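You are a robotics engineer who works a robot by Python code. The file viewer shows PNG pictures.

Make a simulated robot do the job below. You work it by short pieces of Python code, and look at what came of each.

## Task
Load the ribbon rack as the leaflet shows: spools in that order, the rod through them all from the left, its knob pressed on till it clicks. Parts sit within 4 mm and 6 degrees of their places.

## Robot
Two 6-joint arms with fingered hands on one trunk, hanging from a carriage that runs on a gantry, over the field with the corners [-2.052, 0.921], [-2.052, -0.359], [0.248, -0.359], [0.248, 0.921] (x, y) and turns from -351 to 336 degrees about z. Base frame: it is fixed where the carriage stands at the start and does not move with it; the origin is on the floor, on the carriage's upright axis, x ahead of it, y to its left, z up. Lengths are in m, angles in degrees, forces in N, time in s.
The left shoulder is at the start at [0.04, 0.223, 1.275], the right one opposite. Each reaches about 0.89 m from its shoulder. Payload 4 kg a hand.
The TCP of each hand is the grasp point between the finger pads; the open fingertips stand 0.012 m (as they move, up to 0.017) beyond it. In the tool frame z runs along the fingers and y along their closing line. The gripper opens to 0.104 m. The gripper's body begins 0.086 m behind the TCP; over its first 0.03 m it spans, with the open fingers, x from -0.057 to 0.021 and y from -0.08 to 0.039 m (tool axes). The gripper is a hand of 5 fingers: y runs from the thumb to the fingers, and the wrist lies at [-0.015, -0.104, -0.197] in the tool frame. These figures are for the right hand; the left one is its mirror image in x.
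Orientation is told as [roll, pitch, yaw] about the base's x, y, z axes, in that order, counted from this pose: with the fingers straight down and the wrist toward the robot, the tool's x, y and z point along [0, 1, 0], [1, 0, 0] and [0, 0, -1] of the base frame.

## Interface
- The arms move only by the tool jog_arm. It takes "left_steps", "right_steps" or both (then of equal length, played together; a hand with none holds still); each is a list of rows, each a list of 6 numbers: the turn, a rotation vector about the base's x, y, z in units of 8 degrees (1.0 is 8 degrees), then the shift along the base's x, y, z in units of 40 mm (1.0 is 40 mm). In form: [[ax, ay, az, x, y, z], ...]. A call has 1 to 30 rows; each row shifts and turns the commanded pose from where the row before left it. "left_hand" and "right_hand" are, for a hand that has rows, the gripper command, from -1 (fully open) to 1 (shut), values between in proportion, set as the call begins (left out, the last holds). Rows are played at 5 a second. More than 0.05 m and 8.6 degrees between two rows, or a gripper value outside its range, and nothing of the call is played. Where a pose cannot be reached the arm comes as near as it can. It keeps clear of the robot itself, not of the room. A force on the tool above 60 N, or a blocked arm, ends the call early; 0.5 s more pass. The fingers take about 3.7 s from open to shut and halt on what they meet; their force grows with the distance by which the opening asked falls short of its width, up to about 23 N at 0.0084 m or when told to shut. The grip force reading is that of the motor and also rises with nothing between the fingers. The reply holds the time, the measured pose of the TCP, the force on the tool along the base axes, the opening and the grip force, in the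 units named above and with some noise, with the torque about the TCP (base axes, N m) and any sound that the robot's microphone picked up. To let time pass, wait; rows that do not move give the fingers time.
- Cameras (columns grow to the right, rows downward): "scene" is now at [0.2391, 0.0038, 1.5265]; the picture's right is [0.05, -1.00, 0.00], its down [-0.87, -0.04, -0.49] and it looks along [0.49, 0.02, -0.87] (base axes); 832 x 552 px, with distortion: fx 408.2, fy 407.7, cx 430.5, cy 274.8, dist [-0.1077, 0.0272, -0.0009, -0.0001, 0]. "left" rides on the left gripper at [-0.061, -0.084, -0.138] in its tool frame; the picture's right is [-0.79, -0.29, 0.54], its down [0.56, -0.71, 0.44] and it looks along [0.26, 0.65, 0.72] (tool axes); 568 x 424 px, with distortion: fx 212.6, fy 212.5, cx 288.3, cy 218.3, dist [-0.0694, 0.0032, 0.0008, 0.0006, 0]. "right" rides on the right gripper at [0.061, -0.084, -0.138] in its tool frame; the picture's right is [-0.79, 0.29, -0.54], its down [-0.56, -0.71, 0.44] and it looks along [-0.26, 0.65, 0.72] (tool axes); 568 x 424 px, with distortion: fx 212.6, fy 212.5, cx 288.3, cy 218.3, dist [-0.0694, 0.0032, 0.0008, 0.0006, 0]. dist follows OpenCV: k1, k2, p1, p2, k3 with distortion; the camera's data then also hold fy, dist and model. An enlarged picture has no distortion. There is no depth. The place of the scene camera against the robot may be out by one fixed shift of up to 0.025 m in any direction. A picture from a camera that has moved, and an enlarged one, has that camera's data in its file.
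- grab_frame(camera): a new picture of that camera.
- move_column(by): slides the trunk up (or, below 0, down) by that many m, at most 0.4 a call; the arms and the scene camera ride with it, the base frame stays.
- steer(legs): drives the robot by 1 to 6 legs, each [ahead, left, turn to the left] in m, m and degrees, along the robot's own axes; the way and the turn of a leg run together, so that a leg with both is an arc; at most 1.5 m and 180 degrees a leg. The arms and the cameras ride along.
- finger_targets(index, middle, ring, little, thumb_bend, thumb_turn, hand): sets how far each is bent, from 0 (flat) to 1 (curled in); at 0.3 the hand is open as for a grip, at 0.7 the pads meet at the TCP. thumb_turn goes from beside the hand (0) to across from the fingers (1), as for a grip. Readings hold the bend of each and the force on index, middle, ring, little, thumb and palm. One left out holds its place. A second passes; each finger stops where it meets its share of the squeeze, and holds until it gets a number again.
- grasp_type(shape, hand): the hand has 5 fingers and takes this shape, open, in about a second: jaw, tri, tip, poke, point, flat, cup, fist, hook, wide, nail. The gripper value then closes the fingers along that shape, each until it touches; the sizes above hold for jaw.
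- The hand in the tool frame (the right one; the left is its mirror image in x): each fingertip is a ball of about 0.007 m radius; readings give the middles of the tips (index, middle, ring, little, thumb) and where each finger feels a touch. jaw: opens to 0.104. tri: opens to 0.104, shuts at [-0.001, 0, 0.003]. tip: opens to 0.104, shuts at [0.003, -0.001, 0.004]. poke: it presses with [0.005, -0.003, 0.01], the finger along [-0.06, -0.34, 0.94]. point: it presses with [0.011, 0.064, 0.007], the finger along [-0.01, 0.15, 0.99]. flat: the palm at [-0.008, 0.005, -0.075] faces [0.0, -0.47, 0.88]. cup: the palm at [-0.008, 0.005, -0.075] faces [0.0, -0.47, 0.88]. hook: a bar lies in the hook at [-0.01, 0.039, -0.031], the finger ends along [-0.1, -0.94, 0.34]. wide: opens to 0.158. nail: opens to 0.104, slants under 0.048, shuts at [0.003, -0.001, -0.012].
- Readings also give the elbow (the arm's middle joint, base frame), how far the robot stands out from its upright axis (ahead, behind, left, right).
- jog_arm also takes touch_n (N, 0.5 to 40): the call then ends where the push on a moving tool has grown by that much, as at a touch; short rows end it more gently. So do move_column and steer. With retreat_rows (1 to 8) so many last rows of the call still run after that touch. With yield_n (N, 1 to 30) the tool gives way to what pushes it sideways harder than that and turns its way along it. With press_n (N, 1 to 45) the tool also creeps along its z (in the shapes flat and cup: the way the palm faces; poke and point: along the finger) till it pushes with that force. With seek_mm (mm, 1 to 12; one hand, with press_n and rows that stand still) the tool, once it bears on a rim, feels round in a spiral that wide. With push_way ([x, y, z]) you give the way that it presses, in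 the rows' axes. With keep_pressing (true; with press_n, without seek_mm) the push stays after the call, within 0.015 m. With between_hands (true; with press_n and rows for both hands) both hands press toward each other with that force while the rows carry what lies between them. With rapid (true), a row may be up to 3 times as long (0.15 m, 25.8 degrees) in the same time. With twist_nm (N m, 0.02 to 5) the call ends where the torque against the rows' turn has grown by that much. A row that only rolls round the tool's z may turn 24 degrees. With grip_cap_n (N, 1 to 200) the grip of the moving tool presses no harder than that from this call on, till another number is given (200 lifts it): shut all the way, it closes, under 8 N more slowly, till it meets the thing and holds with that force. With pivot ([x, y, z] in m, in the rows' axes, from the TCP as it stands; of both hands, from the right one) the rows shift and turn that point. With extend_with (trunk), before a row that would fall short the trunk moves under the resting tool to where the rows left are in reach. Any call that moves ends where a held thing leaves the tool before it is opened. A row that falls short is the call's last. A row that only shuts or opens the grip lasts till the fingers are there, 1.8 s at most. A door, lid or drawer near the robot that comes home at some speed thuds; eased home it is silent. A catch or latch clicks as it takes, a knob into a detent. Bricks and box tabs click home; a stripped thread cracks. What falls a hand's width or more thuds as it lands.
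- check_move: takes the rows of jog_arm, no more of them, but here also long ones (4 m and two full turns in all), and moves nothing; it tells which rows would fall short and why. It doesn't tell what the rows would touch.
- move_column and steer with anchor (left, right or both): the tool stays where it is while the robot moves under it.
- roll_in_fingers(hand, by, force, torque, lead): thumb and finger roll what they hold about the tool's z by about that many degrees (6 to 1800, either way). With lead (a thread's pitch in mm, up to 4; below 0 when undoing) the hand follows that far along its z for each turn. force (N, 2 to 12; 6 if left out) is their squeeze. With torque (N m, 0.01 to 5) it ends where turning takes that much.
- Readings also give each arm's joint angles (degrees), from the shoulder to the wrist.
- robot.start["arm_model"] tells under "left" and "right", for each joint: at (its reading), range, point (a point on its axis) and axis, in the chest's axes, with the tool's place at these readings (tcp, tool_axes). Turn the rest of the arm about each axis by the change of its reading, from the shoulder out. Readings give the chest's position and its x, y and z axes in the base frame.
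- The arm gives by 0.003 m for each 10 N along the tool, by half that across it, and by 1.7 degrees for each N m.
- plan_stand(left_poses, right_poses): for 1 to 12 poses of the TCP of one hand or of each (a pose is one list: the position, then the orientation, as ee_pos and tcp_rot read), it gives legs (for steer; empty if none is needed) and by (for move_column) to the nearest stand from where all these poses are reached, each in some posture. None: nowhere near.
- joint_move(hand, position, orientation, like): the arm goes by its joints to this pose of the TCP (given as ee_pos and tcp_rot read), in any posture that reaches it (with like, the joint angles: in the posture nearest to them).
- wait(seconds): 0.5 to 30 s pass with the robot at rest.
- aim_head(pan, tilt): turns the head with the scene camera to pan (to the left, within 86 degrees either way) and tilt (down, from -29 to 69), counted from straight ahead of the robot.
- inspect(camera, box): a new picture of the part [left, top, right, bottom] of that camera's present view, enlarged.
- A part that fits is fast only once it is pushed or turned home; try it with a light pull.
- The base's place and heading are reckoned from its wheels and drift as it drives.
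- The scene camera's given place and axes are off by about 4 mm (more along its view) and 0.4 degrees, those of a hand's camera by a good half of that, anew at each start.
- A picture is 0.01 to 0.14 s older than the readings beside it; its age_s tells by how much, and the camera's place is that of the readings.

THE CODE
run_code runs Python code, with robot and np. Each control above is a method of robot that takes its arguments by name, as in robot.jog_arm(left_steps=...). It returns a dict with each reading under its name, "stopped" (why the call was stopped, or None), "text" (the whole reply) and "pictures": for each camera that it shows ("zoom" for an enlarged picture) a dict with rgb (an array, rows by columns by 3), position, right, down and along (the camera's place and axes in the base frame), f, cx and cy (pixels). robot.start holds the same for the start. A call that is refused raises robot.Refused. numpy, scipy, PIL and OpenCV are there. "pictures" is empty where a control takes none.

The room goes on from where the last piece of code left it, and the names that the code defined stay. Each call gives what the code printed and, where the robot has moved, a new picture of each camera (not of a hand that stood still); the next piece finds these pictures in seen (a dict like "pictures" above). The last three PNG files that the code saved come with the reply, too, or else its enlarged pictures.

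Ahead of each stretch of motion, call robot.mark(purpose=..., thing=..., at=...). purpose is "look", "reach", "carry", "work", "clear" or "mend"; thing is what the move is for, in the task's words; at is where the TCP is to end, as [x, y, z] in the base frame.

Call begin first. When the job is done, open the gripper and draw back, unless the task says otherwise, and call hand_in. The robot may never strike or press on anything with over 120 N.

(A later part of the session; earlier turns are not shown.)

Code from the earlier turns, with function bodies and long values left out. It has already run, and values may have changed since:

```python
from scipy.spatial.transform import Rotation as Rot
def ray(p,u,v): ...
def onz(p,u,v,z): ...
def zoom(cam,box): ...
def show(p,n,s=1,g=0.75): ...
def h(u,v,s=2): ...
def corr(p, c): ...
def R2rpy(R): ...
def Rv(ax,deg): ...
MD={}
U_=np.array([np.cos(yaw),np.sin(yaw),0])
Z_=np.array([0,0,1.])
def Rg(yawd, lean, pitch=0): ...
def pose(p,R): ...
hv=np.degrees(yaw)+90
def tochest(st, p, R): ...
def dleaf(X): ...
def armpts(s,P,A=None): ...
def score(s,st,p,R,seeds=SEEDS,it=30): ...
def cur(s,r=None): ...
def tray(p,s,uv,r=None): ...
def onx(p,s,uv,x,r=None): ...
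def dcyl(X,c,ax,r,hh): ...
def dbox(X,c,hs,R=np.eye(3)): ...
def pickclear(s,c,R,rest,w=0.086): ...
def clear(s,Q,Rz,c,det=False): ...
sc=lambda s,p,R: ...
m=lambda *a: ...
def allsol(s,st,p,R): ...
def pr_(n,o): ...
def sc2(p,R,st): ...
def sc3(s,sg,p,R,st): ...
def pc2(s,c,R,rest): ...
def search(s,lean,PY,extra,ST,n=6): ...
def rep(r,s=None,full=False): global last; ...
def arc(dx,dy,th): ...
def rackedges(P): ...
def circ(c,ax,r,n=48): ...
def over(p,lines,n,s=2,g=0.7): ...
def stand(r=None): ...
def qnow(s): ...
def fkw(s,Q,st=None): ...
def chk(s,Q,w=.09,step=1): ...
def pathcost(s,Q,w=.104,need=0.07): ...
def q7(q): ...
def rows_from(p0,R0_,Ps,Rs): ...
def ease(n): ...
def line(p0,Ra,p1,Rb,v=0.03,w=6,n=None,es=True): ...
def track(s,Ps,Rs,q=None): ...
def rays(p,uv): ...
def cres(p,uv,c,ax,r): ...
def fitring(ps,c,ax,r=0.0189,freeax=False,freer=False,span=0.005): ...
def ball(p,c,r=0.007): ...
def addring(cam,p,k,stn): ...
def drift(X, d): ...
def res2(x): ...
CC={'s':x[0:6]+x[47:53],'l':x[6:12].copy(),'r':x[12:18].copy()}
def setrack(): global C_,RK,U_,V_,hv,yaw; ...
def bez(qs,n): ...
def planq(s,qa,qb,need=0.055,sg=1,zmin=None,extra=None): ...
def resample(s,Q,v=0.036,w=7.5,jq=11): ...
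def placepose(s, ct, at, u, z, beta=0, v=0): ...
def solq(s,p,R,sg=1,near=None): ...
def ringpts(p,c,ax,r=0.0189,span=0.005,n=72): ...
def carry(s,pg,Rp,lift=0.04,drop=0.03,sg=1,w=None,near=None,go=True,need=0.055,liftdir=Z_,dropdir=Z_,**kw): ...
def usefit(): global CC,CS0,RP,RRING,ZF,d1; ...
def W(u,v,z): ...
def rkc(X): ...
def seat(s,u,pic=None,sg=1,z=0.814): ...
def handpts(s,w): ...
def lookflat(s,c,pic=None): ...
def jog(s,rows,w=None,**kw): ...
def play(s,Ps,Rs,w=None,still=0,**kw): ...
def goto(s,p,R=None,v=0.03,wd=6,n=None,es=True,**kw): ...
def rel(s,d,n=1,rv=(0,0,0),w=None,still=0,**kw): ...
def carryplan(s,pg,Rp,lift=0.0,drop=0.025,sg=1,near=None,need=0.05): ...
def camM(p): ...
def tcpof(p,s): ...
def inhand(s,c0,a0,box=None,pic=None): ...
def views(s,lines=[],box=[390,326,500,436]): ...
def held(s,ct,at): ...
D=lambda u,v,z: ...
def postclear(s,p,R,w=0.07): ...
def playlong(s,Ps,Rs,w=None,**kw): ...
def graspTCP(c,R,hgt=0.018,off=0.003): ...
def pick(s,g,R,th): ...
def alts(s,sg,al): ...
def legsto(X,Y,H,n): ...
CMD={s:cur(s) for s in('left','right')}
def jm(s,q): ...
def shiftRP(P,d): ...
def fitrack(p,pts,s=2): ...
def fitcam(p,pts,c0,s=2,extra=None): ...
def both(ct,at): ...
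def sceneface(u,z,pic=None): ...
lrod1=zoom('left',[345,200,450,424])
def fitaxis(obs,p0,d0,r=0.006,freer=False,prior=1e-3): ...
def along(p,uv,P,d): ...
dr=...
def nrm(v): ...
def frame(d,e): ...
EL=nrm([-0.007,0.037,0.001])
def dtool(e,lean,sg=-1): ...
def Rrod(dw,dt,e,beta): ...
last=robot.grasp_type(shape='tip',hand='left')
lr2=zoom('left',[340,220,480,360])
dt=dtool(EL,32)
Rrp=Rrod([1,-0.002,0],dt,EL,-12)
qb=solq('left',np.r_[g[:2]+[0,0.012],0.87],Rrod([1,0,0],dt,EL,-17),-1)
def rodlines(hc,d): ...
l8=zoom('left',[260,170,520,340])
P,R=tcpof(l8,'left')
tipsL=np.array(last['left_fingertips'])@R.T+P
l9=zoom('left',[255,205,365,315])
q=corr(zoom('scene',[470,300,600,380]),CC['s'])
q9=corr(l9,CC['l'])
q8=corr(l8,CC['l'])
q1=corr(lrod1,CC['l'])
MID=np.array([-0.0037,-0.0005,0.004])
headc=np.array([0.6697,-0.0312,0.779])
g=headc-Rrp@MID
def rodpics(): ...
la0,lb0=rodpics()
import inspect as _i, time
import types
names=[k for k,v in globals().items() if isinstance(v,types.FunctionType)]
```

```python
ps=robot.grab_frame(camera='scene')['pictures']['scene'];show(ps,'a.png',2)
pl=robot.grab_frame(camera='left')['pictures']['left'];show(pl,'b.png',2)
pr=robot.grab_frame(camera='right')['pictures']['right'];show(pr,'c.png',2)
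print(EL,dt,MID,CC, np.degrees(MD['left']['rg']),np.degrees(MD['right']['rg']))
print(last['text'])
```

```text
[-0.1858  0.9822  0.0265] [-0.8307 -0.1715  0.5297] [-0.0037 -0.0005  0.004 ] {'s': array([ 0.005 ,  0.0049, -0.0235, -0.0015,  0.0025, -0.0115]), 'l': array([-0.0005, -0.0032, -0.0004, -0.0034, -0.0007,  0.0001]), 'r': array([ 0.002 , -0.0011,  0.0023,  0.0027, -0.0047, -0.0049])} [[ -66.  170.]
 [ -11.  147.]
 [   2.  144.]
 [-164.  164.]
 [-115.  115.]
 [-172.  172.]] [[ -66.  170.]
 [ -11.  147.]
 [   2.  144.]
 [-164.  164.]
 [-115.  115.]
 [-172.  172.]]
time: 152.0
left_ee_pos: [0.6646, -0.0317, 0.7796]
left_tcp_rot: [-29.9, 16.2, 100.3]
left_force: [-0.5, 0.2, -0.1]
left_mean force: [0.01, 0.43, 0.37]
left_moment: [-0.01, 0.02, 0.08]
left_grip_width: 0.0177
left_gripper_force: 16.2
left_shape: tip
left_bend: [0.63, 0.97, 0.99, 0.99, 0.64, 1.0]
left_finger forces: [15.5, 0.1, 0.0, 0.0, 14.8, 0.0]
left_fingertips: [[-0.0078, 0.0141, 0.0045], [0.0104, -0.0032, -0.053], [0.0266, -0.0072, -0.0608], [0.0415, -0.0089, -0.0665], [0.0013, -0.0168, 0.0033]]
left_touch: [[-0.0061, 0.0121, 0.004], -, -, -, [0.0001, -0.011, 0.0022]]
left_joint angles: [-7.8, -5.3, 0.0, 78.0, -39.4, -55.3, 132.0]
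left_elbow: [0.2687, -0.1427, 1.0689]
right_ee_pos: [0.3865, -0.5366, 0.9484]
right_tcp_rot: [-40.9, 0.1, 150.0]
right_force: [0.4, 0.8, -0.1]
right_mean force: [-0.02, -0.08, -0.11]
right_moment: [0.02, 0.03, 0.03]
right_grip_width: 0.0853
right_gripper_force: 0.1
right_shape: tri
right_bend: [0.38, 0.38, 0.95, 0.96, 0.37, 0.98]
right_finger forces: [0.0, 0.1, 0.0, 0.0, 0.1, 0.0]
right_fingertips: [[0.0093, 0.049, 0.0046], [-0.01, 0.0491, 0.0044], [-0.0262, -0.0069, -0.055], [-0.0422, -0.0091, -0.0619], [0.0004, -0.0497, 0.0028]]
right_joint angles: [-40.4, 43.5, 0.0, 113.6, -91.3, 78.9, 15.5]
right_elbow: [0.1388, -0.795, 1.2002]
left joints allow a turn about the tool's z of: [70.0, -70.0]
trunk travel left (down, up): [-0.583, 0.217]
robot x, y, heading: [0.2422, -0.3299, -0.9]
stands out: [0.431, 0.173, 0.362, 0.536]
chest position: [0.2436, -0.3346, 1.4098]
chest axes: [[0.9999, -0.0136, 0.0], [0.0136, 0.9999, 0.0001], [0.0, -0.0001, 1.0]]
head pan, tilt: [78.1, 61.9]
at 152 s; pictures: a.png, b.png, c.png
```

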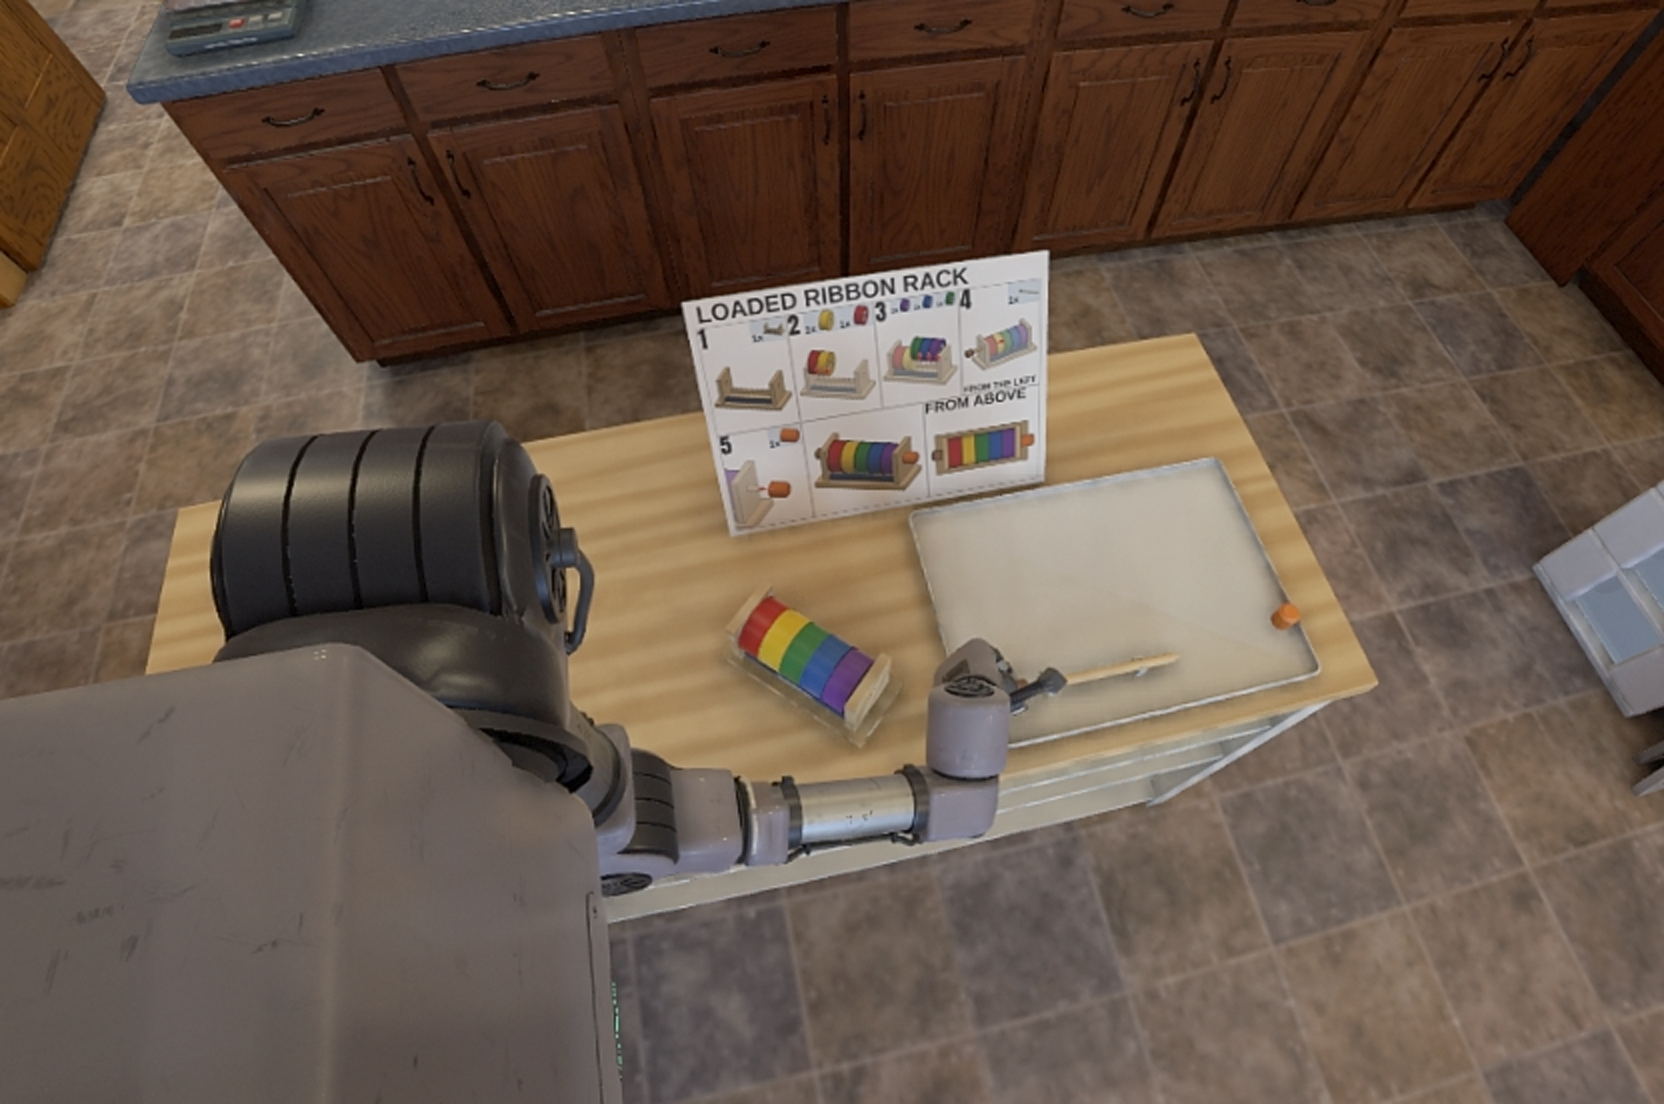

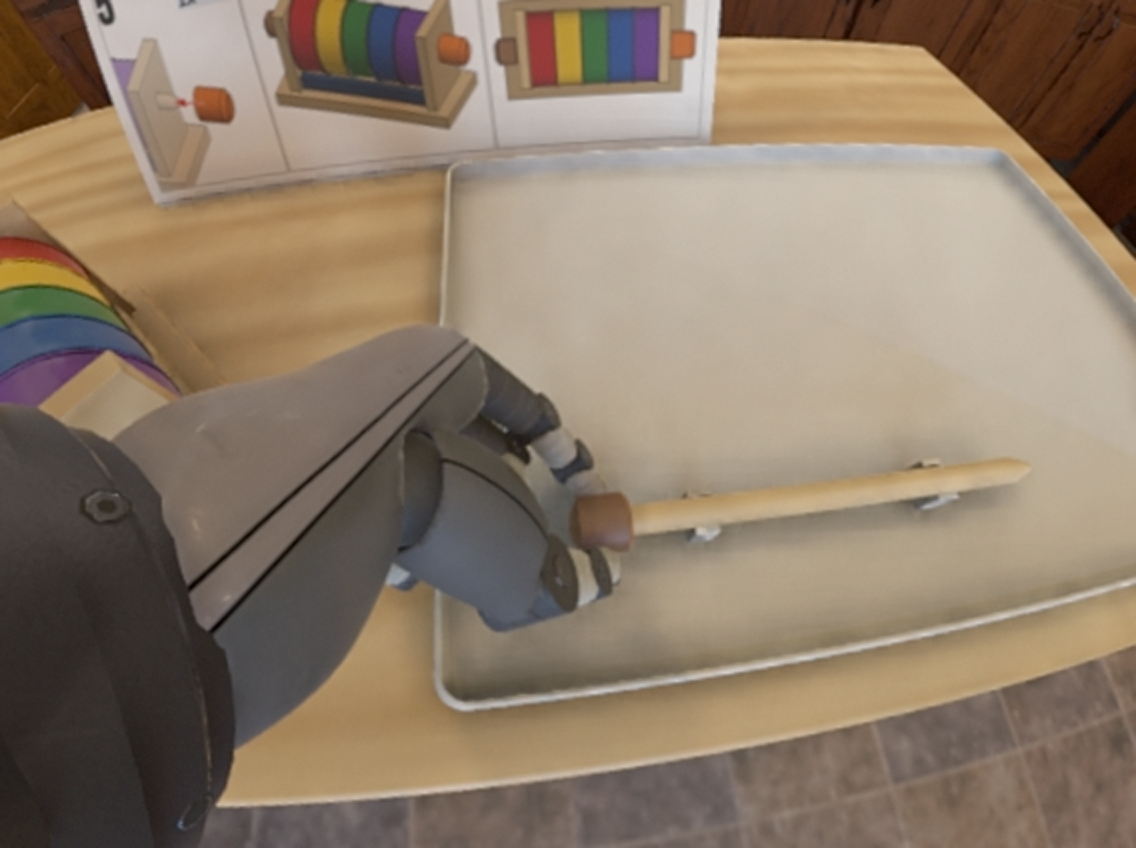

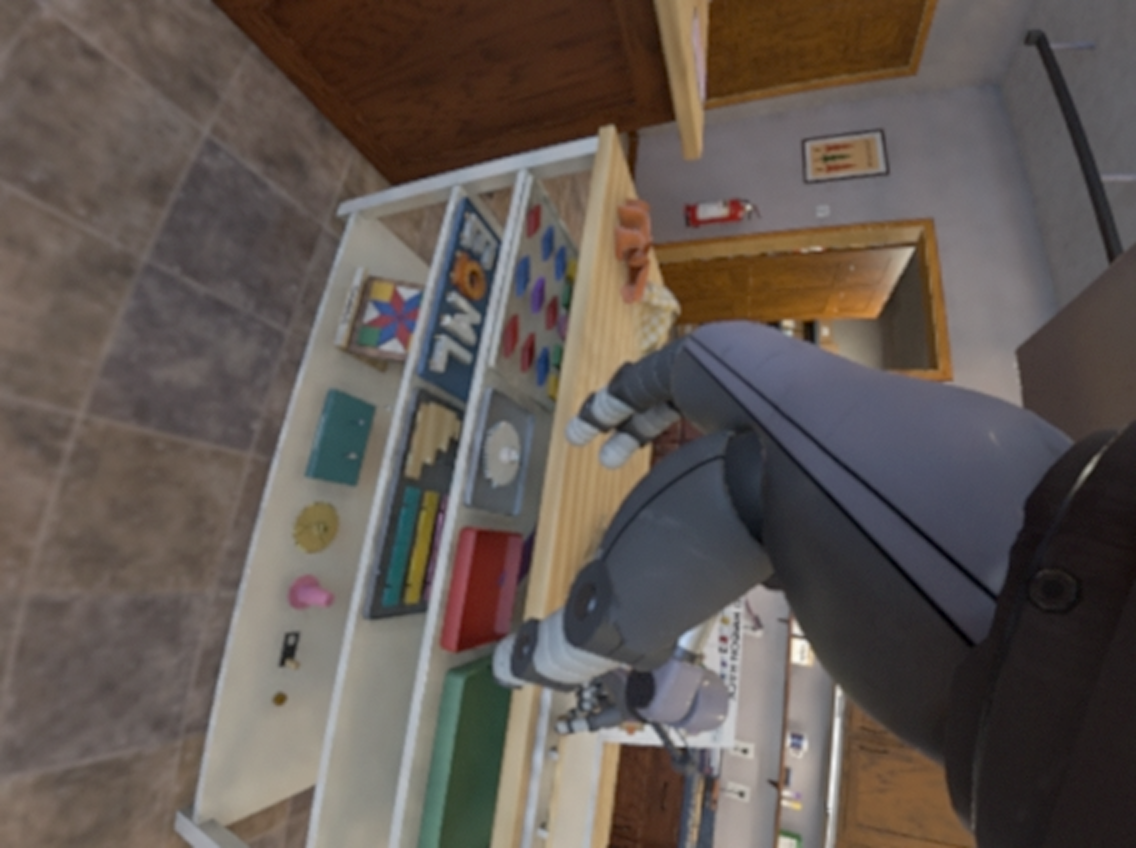

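```python
g0,Rg0=CMD['left']
robot.mark(purpose='carry',thing='rod',at=[float(v) for v in W(-0.30,0,0.823)])
goto('left',g0+[0,0,0.03],n=6,still=2)
la1,lb1=rodpics()
```

```text
t 153.7 stopped None
left ee_pos=[0.6638, -0.032, 0.8112] tcp_rot=[-29.6, 16.2, 100.2] force=[0.1, 0.2, 0.4] moment=[-0.02, 0.02, -0.03] grip_width=0.0184 finger forces=[15.7, 0.0, 0.0, 0.0, 15.6, 0.0] joint angles=[-9.2, -6.0, 0.0, 85.6, -37.6, -60.0, 127.3]
   left_mean force: [0.01, 0.09, -0.7]
   left_touch: [[-0.0055, 0.0114, 0.0034], -, -, -, [0.0002, -0.0115, 0.0014]]
   right_mean force: [-0.2, -0.12, 0.0]
   left joints allow a turn about the tool's z of: [70.0, -60.0]
   lag mm [-0.6 -0.8  0.8] deg [-0.  0.  0.]
at 154 s; pictures: scene, left, a.png, c.png
```

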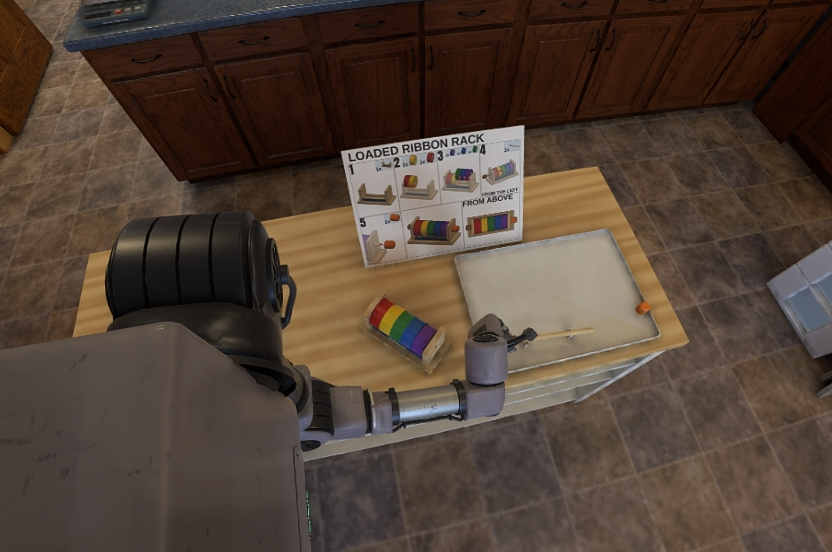

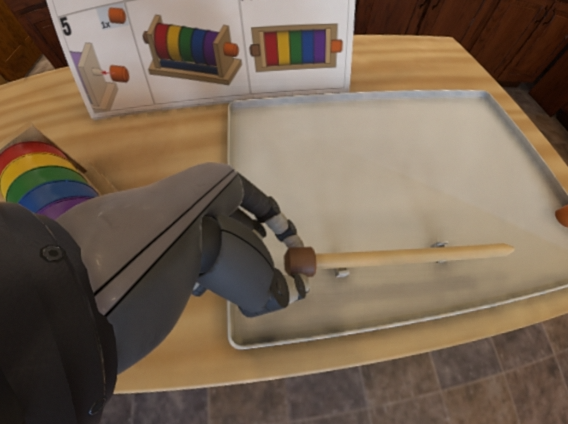

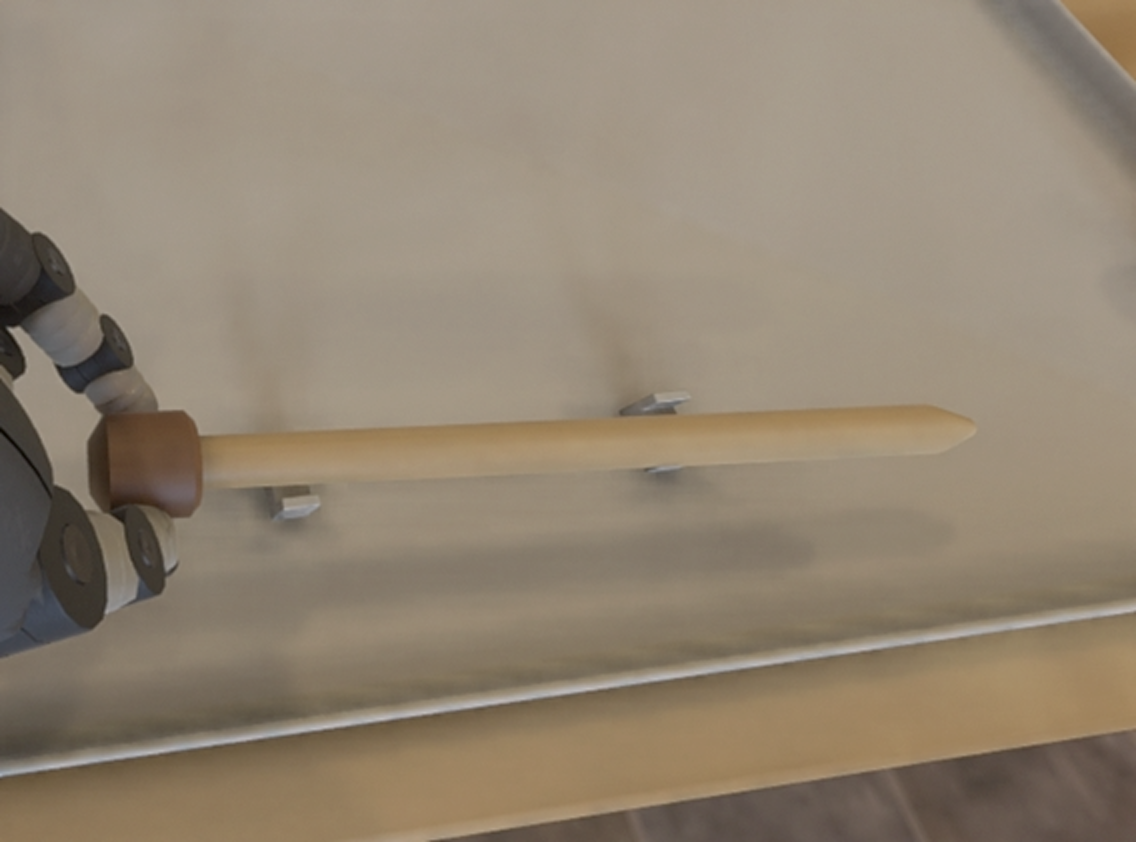

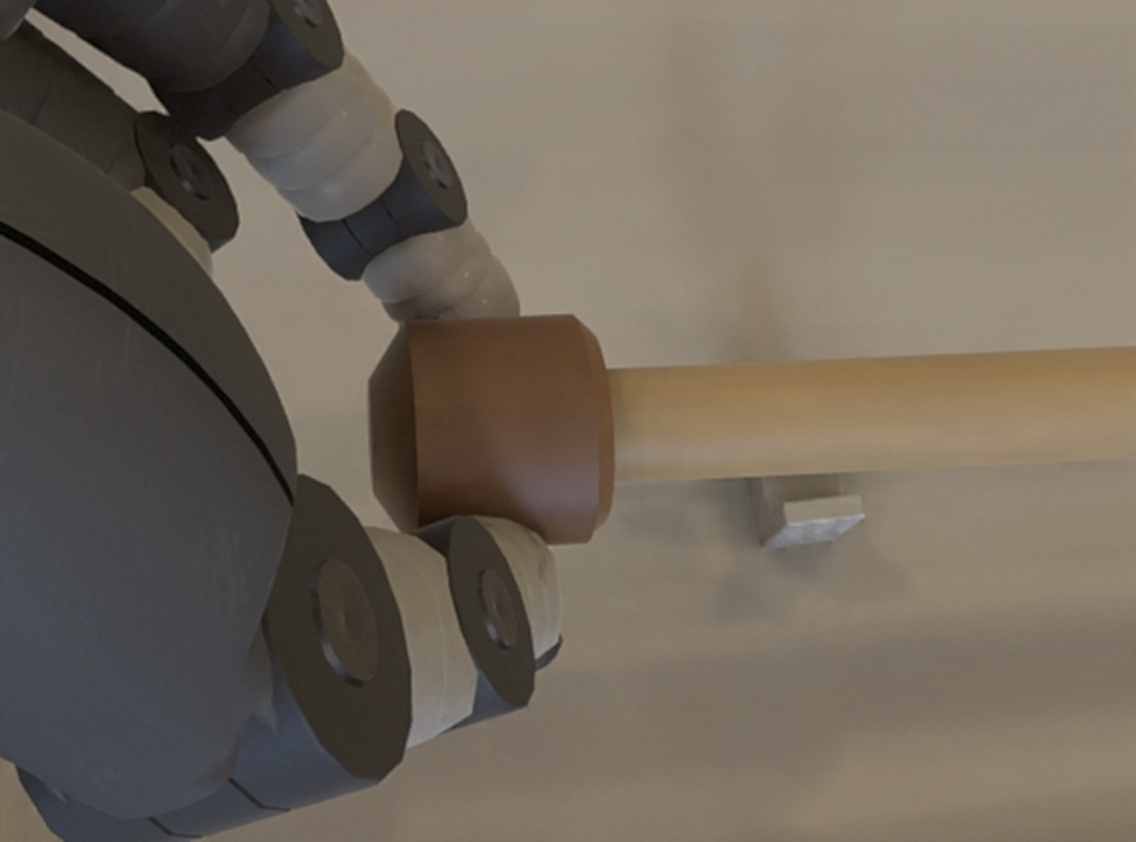

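```python
zs=zoom('scene',[500,300,620,380]);show(zs,'a.png',2)
zr=zoom('right',[230,330,330,424]);show(zr,'b.png',2)
print(last['left_fingertips'])
```

```text
[[-0.0078, 0.0141, 0.0045], [0.01, -0.0021, -0.0588], [0.0273, -0.0037, -0.065], [0.0429, -0.0075, -0.0701], [0.0006, -0.0163, 0.0019]]
at 154 s; pictures: a.png, b.png
```

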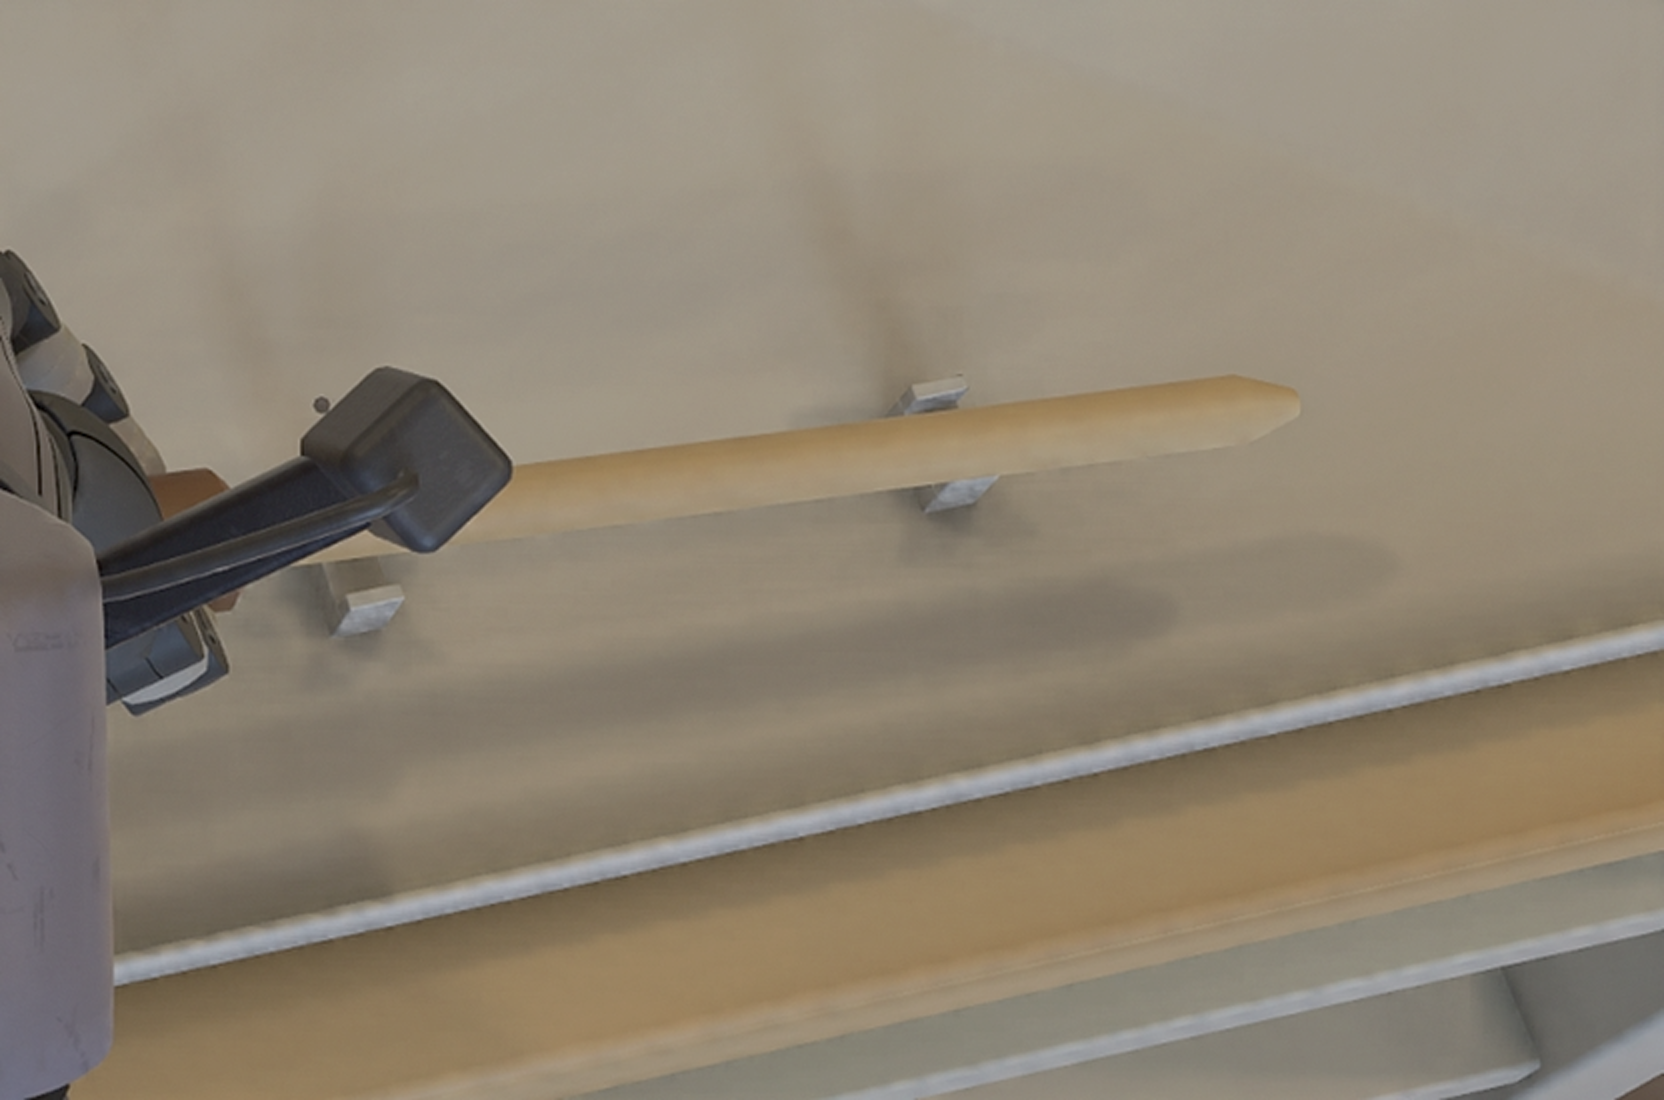

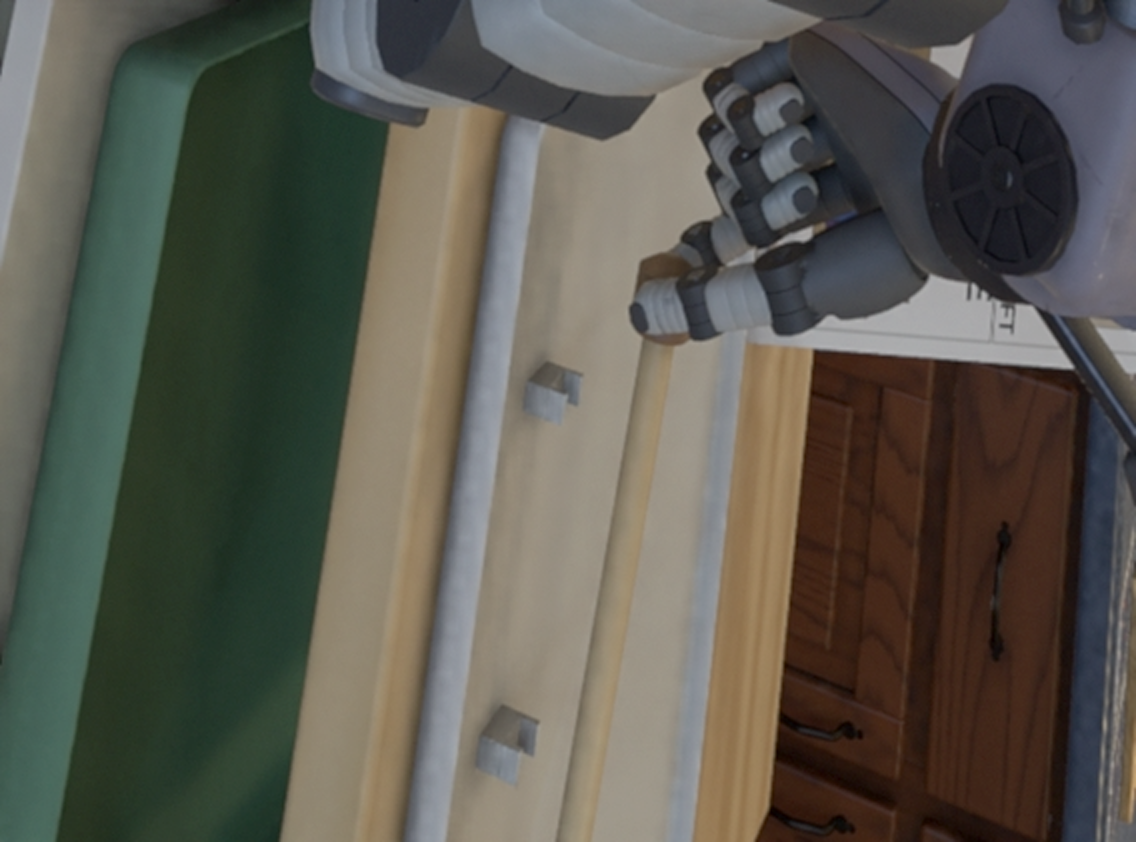

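```python
pl_=corr(la1,CC['l']);pb_=corr(lb1,CC['l']);pr2=corr(zr,CC['r']);ps2=corr(zs,CC['s'])
obs=[(pl_,h(*uv)) for uv in [(210,436),(210,489),(900,405),(920,455)]]+[(pb_,h(*uv)) for uv in [(630,368),(630,483),(1120,347),(1120,460)]]+[(pr2,h(*uv)) for uv in [(640,350),(671,352),(557,838),(593,838)]]
p,R=cur('left');hc=p+R@np.array(MID)
a,d,r,res_=fitaxis(obs,hc,[1,-0.07,-0.02],0.00585);print(a,d,res_,a-hc)
t=along(pl_,h(976,429),a,d);print('tip',t,a+t*d, along(ps2,h(1299,403),a,d))
print('scene ray at tip z',onz(ps2,*h(1299,403),(a+t*d)[2]))
pt,Rt=tcpof(la1,'left');print(Rt.T@d,dt,np.degrees(np.arccos((Rt.T@d)@dt)),Rt.T@(a-pt))
print(la0['f'],la0['cx'],la1['f'],la1['cx'])
pt0,Rt0=tcpof(la0,'left');o,v=ray(corr(la0,CC['l']),*h(975,368));print(Rt0.T@v);o,v=ray(pl_,*h(976,429));print(Rt.T@v)
```

```text
[ 0.6692 -0.0305  0.8109] [ 0.9969 -0.0715 -0.032 ] [ 0.06  0.05  0.16  0.13  0.21  0.14  0.13  0.22 -0.23 -0.25  0.18  0.16] [0.0001 0.0015 0.0011]
tip 0.20281216018876105 [ 0.8714 -0.045   0.8044] 0.2005416931982391
scene ray at tip z [ 0.8691 -0.0453  0.8044]
[-0.791  -0.2244  0.5692] [-0.8307 -0.1715  0.5297] 4.413504162178651 [-0.0056  0.0009  0.0012]
374.8 51.0 374.8 51.0
[-0.3996  0.1681  0.9011]
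[-0.3691  0.1298  0.9203]
at 154 s; pictures: none, as the robot has not moved
```

```python
dt0=dt.copy();dt=nrm(Rt.T@d);MID=np.array([-0.0037,-0.0003,0.003])
def rodpose(u,beta,v=0,z=0.823,dw=None):
    R=Rrod(U_ if dw is None else dw,dt,EL,beta);return W(u,v,z)-R@MID,R
KN=np.array([1.021,-0.015,0.7643+0.016])
ST=np.array([[0.243,y,hh,dz] for y in(-0.335,-0.30,-0.26,-0.22) for hh in (35,40,45,50,55,60,65,70) for dz in(-0.10,-0.06,-0.03,0,0.03)])
t0=time.time()
out={}
for b in (0,10,20,30):
    out['L',b]=np.minimum(sc3('left',-1,*rodpose(-0.305,b),ST)[0],sc3('left',-1,*rodpose(-0.095,b),ST)[0])
for ln in (25,40):
    for pt_ in (0,-15):
        out['K',ln,pt_]=sc3('right',1,KN,Rg(90,-ln,pt_),ST)[0];out['Kn',ln,pt_]=sc3('right',-1,KN,Rg(90,-ln,pt_),ST)[0]
    for b in (-10,-25,-40):
        out['P',ln,b]=np.minimum(sc3('right',1,W(0.10,0,0.824),Rg(hv,90-ln,b),ST)[0],sc3('right',1,W(0.14,0,0.824),Rg(hv,90-ln,b),ST)[0])
    for b in (0,20,40):
        out['Pn',ln,b]=np.minimum(sc3('right',-1,W(0.10,0,0.824),Rg(hv,90-ln,b),ST)[0],sc3('right',-1,W(0.14,0,0.824),Rg(hv,90-ln,b),ST)[0])
print(time.time()-t0)
keys=list(out);print(keys)
Lb=np.max([out[k] for k in keys if k[0]=='L'],0);Kb=np.max([out[k] for k in keys if k[0][0]=='K'],0);Pb=np.max([out[k] for k in keys if k[0][0]=='P'],0)
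tot=np.min([Lb,Kb,Pb],0)
for i in np.argsort(-tot)[:25]:print(ST[i],round(tot[i]),[int(out[k][i]) for k in keys])
```

```text
3.6147572994232178
[('L', 0), ('L', 10), ('L', 20), ('L', 30), ('K', 25, 0), ('Kn', 25, 0), ('K', 25, -15), ('Kn', 25, -15), ('P', 25, -10), ('P', 25, -25), ('P', 25, -40), ('Pn', 25, 0), ('Pn', 25, 20), ('Pn', 25, 40), ('K', 40, 0), ('Kn', 40, 0), ('K', 40, -15), ('Kn', 40, -15), ('P', 40, -10), ('P', 40, -25), ('P', 40, -40), ('Pn', 40, 0), ('Pn', 40, 20), ('Pn', 40, 40)]
[ 0.243 -0.335 55.     0.   ] 17 [10, 12, 14, 16, -99, -99, -99, -99, -99, 15, 17, -99, 3, 10, 11, 19, -35, 14, 12, 14, 15, -99, -36, 0]
[ 0.243 -0.335 55.    -0.03 ] 17 [10, 12, 14, 16, 9, 27, -99, -99, 6, 16, 17, -99, 0, 9, 19, 24, 2, 21, 13, 14, 15, -99, -38, -99]
[ 0.243 -0.335 55.    -0.06 ] 14 [10, 12, 14, 13, 24, 28, -99, -99, 14, 17, 18, -99, -44, 7, 22, 25, 1, 21, 13, 15, 15, -99, -99, -99]
[ 0.243 -0.3   50.    -0.03 ] 13 [12, 13, 3, -33, 11, 24, -99, -99, 2, 15, 16, -99, 1, 8, 20, 21, 2, 18, 11, 12, 13, -99, -43, -99]
[ 0.243 -0.3   55.     0.03 ] 13 [5, 7, 10, 13, -99, -99, -99, -99, -61, 13, 19, 4, 9, 15, 9, 17, 11, 20, 7, 17, 18, -99, -36, 7]
[ 0.243 -0.3   50.     0.   ] 13 [12, 13, 8, 10, -99, -99, -99, -99, -99, 14, 15, -99, 3, 10, 13, 21, 7, 17, 7, 12, 13, -99, -41, 0]
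[ 0.243 -0.3   55.     0.   ] 13 [5, 7, 9, 12, 12, 30, -99, -99, -65, 19, 21, 2, 7, 15, 16, 23, 7, 23, 13, 18, 19, -99, -36, 4]
[ 0.243 -0.335 60.     0.03 ] 12 [4, 6, 9, 12, -99, -99, -99, -99, -57, 17, 21, 4, 9, 16, 7, 15, -33, 15, 13, 19, 20, -99, -31, 8]
[ 0.243 -0.335 50.    -0.06 ] 12 [12, 14, 4, 1, -53, 22, -99, -99, 9, 11, 12, -99, -49, 1, 21, 19, -49, 16, 6, 8, 9, -99, -99, -99]
[ 0.243 -0.335 50.    -0.03 ] 12 [18, 19, 10, 10, -99, -99, -99, -99, 3, 10, 11, -99, -49, 4, 15, 19, -99, -99, 6, 8, 9, -99, -43, -99]
[ 0.243 -0.3   50.    -0.06 ] 12 [11, 9, -2, -28, 25, 25, -58, 20, 9, 16, 16, -99, -99, 7, 23, 22, 1, 18, 12, 13, 13, -99, -99, -99]
[ 0.243 -0.335 60.     0.   ] 12 [3, 6, 8, 11, 9, 32, -99, -99, 0, 20, 22, 2, 7, 15, 14, 22, 7, 26, 18, 20, 21, -99, -31, 4]
[ 0.243 -0.3   55.    -0.03 ] 11 [4, 6, 8, 11, 26, 31, 13, 26, 4, 21, 22, 0, 5, 14, 22, 27, 5, 24, 18, 19, 20, -99, -37, 1]
[ 0.243 -0.26  50.     0.03 ] 11 [5, 6, 7, 10, -99, -99, -99, -99, -65, 9, 19, 5, 10, 15, 11, 20, 13, 20, 1, 17, 17, -99, -41, 8]
[ 0.243 -0.26  45.     0.03 ] 11 [10, 5, -99, -33, -99, -99, -99, -99, -99, 7, 14, 1, 6, 11, -32, 16, -99, -99, -99, 12, 12, -99, -45, 4]
[ 0.243 -0.335 60.    -0.03 ] 11 [3, 5, 7, 10, 25, 33, 8, 25, 9, 22, 24, 0, 5, 14, 20, 28, 5, 27, 19, 21, 22, -99, -32, 1]
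[ 0.243 -0.26  45.     0.   ] 11 [10, 0, -10, -28, -99, -99, -99, -99, -99, 13, 15, -99, 4, 11, 15, 19, 7, 15, 2, 12, 12, -99, -46, 2]
[ 0.243 -0.3   45.     0.   ] 10 [16, 2, -99, -32, -99, -99, -99, -99, -99, 9, 10, -99, -54, 5, -31, 15, -99, -99, 1, 6, 7, -99, -46, -99]
[ 0.243 -0.335 60.    -0.06 ] 10 [2, 4, 7, 10, 34, 35, 12, 29, 19, 24, 25, -43, 3, 13, 24, 31, 5, 27, 21, 22, 23, -99, -99, -99]
[ 0.243 -0.3   60.     0.03 ] 9 [0, 2, 5, 8, 8, 31, -99, -99, -55, 14, 24, 8, 14, 19, 11, 19, 13, 27, 13, 23, 24, -99, 0, 13]
[ 0.243 -0.26  55.     0.03 ] 9 [-99, 1, 4, 8, 12, 32, -99, -99, -58, 10, 24, 9, 15, 19, 13, 21, 14, 25, 6, 22, 23, -99, 2, 13]
[ 0.243 -0.3   55.    -0.06 ] 8 [3, 5, 8, 6, 34, 31, 11, 26, 13, 22, 23, -99, 3, 12, 25, 28, 5, 24, 19, 20, 20, -99, -99, -99]
[ 0.243 -0.335 55.    -0.1  ] 8 [-5, 2, 7, 5, 28, 29, 7, 24, 16, 18, 19, -54, -99, 3, 18, 26, 0, 22, 14, 15, 16, -99, -99, -99]
[ 0.243 -0.3   60.     0.   ] 8 [-99, 1, 4, 7, 25, 36, 16, 31, -59, 22, 26, 6, 12, 20, 16, 24, 10, 29, 20, 25, 25, -99, -31, 10]
[ 0.243 -0.335 65.     0.03 ] 7 [-99, 1, 3, 7, 3, 29, -99, -99, -51, 18, 26, 8, 14, 12, 9, 17, 13, 25, 20, 25, 26, -99, 0, 11]
at 154 s; pictures: none, as the robot has not moved
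```

```python
S3=np.array([0.2436,-0.3346,55,-0.045]);BETA=15
pI,RI=rodpose(-0.315,BETA)
o=allsol('left',S3,pI,RI);pr_('pre',o)
for u in(-0.25,-0.18,-0.095):pr_(u,allsol('left',S3,*rodpose(u,BETA)))
qI=np.radians([a for a in o if a[0][4]<0][0][0])
p2,R2=fkw('left',qI);p2=p2[0];R2=R2[0];print(p2,R2@dt)
p0,Ra=CMD['left']
n=20;T=ease(n);rv=Rot.from_matrix(R2@Ra.T).as_rotvec()
h0_=np.degrees(np.arctan2(*(Ra@dt)[1::-1]));h1_=np.degrees(np.arctan2(*(R2@dt)[1::-1]));print(h0_,h1_)
Rs0=Rrod(Rv(Z_,h0_)@[1,0,0],dt,EL,-12);e0=Rot.from_matrix(Ra@Rs0.T).as_rotvec();print(np.degrees(e0))
Ps=[p0+(p2-p0)*t for t in T];Rs=[Rot.from_rotvec(e0*(1-t)).as_matrix()@Rrod(Rv(Z_,h0_+(h1_-h0_)*t)@[1,0,0],dt,EL,-12+(BETA+12)*t**2) for t in T]
Q,e=track('left',Ps,Rs);print(e);chk('left',Q,0.02,2)
HP,Hr=handpts('left',0.06);RODP=np.array([MID+dt*t for t in np.linspace(0,0.2,9)]);HP=np.r_[HP,RODP];Hr=np.r_[Hr,[0.012]+[0.006]*8]
for hh in (0,10,20,30,35,40,45,50,55):
    st=np.array([S3[0],S3[1],hh,stand()[3]]);pp,RR=fkw('left',qI,st);X=HP@RR[0].T+pp[0];_,_,Rz,c=tochest(st[None],pp[0],RR[0])
    print(hh,pp[0].round(3),int(1000*(dleaf(X)-Hr).min()),(np.array(clear('left',qI[None],Rz,c,True)).T*1000).astype(int),(np.array(clear('right',qnow('right')[None],Rz,c,True)).T*1000).astype(int))
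for dz in (0.1,0.05,0,-0.045):
    st=np.array([S3[0],S3[1],55,dz]);pp,RR=fkw('left',qI,st);X=HP@RR[0].T+pp[0];_,_,Rz,c=tochest(st[None],pp[0],RR[0])
    print(dz,pp[0].round(3),int(1000*(dleaf(X)-Hr).min()),(np.array(clear('left',qI[None],Rz,c,True)).T*1000).astype(int),(np.array(clear('right',qnow('right')[None],Rz,c,True)).T*1000).astype(int),fkw('right',qnow('right'),st)[0].round(3))
```

```text
pre [-9, 49, 104, 80, -38, 7] m40 c104 | [-6, 46, 80, -75, 41, 152] m20 c63
   -0.25 [-11, 39, 113, 62, -42, 17] m31 c108 | [-9, 43, 90, -88, 38, 164] m8 c67
   -0.18 [-11, 24, 120, 47, -51, 20] m24 c66
   -0.095 [-11, 2, 124, 33, -62, 12] m13 c57
[0.7337 0.0322 1.0035] [-0.1968 -0.9804  0.    ]
-3.9863977878553984 -101.35180402648523
[-0.008   2.1258  0.0029]
4.163825404336391e-16
0 [ 0.666 -0.029  0.816] [ -9  -5  87 -36 -60 124] tab,rack,leaf,body [129 119 295 105] hand leaf 217 low 0.795
2 [ 0.672 -0.025  0.831] [-10  -3  91 -30 -59 114] tab,rack,leaf,body [143 121 289 112] hand leaf 213 low 0.81
4 [ 0.679 -0.018  0.85 ] [-11   1  96 -22 -58 102] tab,rack,leaf,body [161 130 283 122] hand leaf 212 low 0.829
6 [ 0.686 -0.011  0.871] [-12   5 101 -12 -58  90] tab,rack,leaf,body [182 146 277 136] hand leaf 214 low 0.851
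8 [ 0.695 -0.003  0.895] [-12  12 105  -1 -57  78] tab,rack,leaf,body [203 160 270 153] hand leaf 221 low 0.875
10 [0.703 0.004 0.919] [-13  19 108  11 -54  67] tab,rack,leaf,body [224 169 262 174] hand leaf 225 low 0.9
12 [0.712 0.012 0.943] [-13  27 110  24 -50  56] tab,rack,leaf,body [244 182 254 196] hand leaf 225 low 0.924
14 [0.72  0.019 0.964] [-13  35 110  39 -44  44] tab,rack,leaf,body [261 204 233 216] hand leaf 226 low 0.947
16 [0.726 0.025 0.983] [-12  42 108  56 -40  29] tab,rack,leaf,body [274 229 210 233] hand leaf 229 low 0.967
18 [0.732 0.03  0.998] [-10  47 105  73 -38  14] tab,rack,leaf,body [284 250 191 244] hand leaf 225 low 0.983
19 [0.734 0.032 1.004] [ -9  49 104  80 -38   7] tab,rack,leaf,body [284 258 184 247] hand leaf 218 low 0.989
0 [0.729 0.039 1.004] 213 [[284 258 180 247]] [[556 613 862 215]]
10 [0.656 0.117 1.004] 159 [[284 257 133 247]] [[529 580 833 215]]
20 [0.572 0.182 1.004] 105 [[284 258 102 247]] [[496 543 797 215]]
30 [0.477 0.231 1.004] 68 [[284 262  92 247]] [[459 504 755 215]]
35 [0.427 0.25  1.004] 55 [[284 278  93 247]] [[439 483 733 215]]
40 [0.375 0.263 1.004] 59 [[284 300 117 247]] [[419 461 709 215]]
45 [0.323 0.273 1.004] 59 [[284 326 156 247]] [[399 440 685 215]]
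50 [0.269 0.277 1.004] 96 [[284 352 203 247]] [[379 417 660 215]]
55 [0.216 0.277 1.004] 145 [[284 379 254 247]] [[359 395 636 215]]
0.1 [0.216 0.277 0.968] 137 [[248 359 247 247]] [[335 379 622 215]] [[ 0.49  -0.33   0.914]]
0.05 [0.216 0.277 0.918] 130 [[198 334 238 247]] [[304 361 605 215]] [[ 0.49  -0.33   0.864]]
0 [0.216 0.277 0.868] 117 [[148 307 231 247]] [[278 349 592 215]] [[ 0.49  -0.33   0.814]]
-0.045 [0.216 0.277 0.823] 100 [[103 287 227 247]] [[262 343 583 215]] [[ 0.49  -0.33   0.769]]
at 154 s; pictures: none, as the robot has not moved
```

```python
robot.mark(purpose='carry',thing='rod',at=[float(v) for v in pI])
r=play('left',Ps,Rs)
ok=r['stopped'] is None and min(r['left_finger forces'][0],r['left_finger forces'][4])>10
la2,lb2=rodpics()
if ok:
    rep(robot.aim_head(pan=12,tilt=66),'left')
    rep(robot.steer(legs=[[0,0,55.8]]))
    print(stand())
    la3=zoom('left',[260,150,540,340]);show(la3,'b.png',2)
```

```text
t 158.1 stopped None
left ee_pos=[0.7352, 0.0329, 1.0041] tcp_rot=[-37.9, -9.7, 1.6] force=[0.2, -0.4, 0.6] moment=[0.0, 0.05, 0.0] grip_width=0.0172 finger forces=[14.9, 0.0, 0.0, 0.0, 14.9, 0.0] joint angles=[-9.3, 49.1, 0.0, 104.1, 79.7, -37.7, 7.5]
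   left_touch: [[-0.0059, 0.0104, 0.0031], -, -, -, [-0.0002, -0.0128, 0.0023]]
   left joints allow a turn about the tool's z of: [100.0, -100.0]
   lag mm [1.5 0.7 0.6] deg [ 0.1  0.  -0.2]
t 159.9 stopped None
left ee_pos=[0.735, 0.0327, 1.0038] tcp_rot=[-38.0, -9.6, 1.8] force=[-0.1, -0.1, 0.4] moment=[0.04, 0.01, -0.01] grip_width=0.0172 finger forces=[15.0, 0.1, 0.1, 0.1, 15.0, 0.0] joint angles=[-9.3, 49.1, 0.0, 104.1, 79.6, -37.8, 7.7]
   left_touch: [[-0.0061, 0.0107, 0.0029], -, -, -, [-0.0013, -0.0125, 0.0016]]
t 162.9 stopped None
left ee_pos=[0.204, 0.2756, 1.0027] tcp_rot=[-37.9, -9.5, 58.6] force=[0.0, -0.2, -0.1] moment=[0.01, 0.04, -0.01] grip_width=0.0172 finger forces=[15.0, 0.0, 0.0, 0.0, 14.9, 0.0] joint angles=[-9.3, 49.1, 0.0, 104.1, 79.6, -37.7, 7.7]
right ee_pos=[0.4908, -0.3255, 0.9501] tcp_rot=[-41.1, 0.2, -153.1] force=[-0.1, -0.1, -1.1] moment=[-0.01, -0.02, 0.0] grip_width=0.0853 finger forces=[0.1, 0.1, 0.0, 0.0, 0.1, 0.0] joint angles=[-40.3, 43.4, 0.0, 113.6, -91.4, 78.9, 15.5]
   left_touch: [[-0.0064, 0.011, 0.0023], -, -, -, [-0.001, -0.012, 0.0015]]
[ 0.2437 -0.3347 56.1256  0.1354]
at 163 s; pictures: scene, right, left, a.png, c.png, b.png
```

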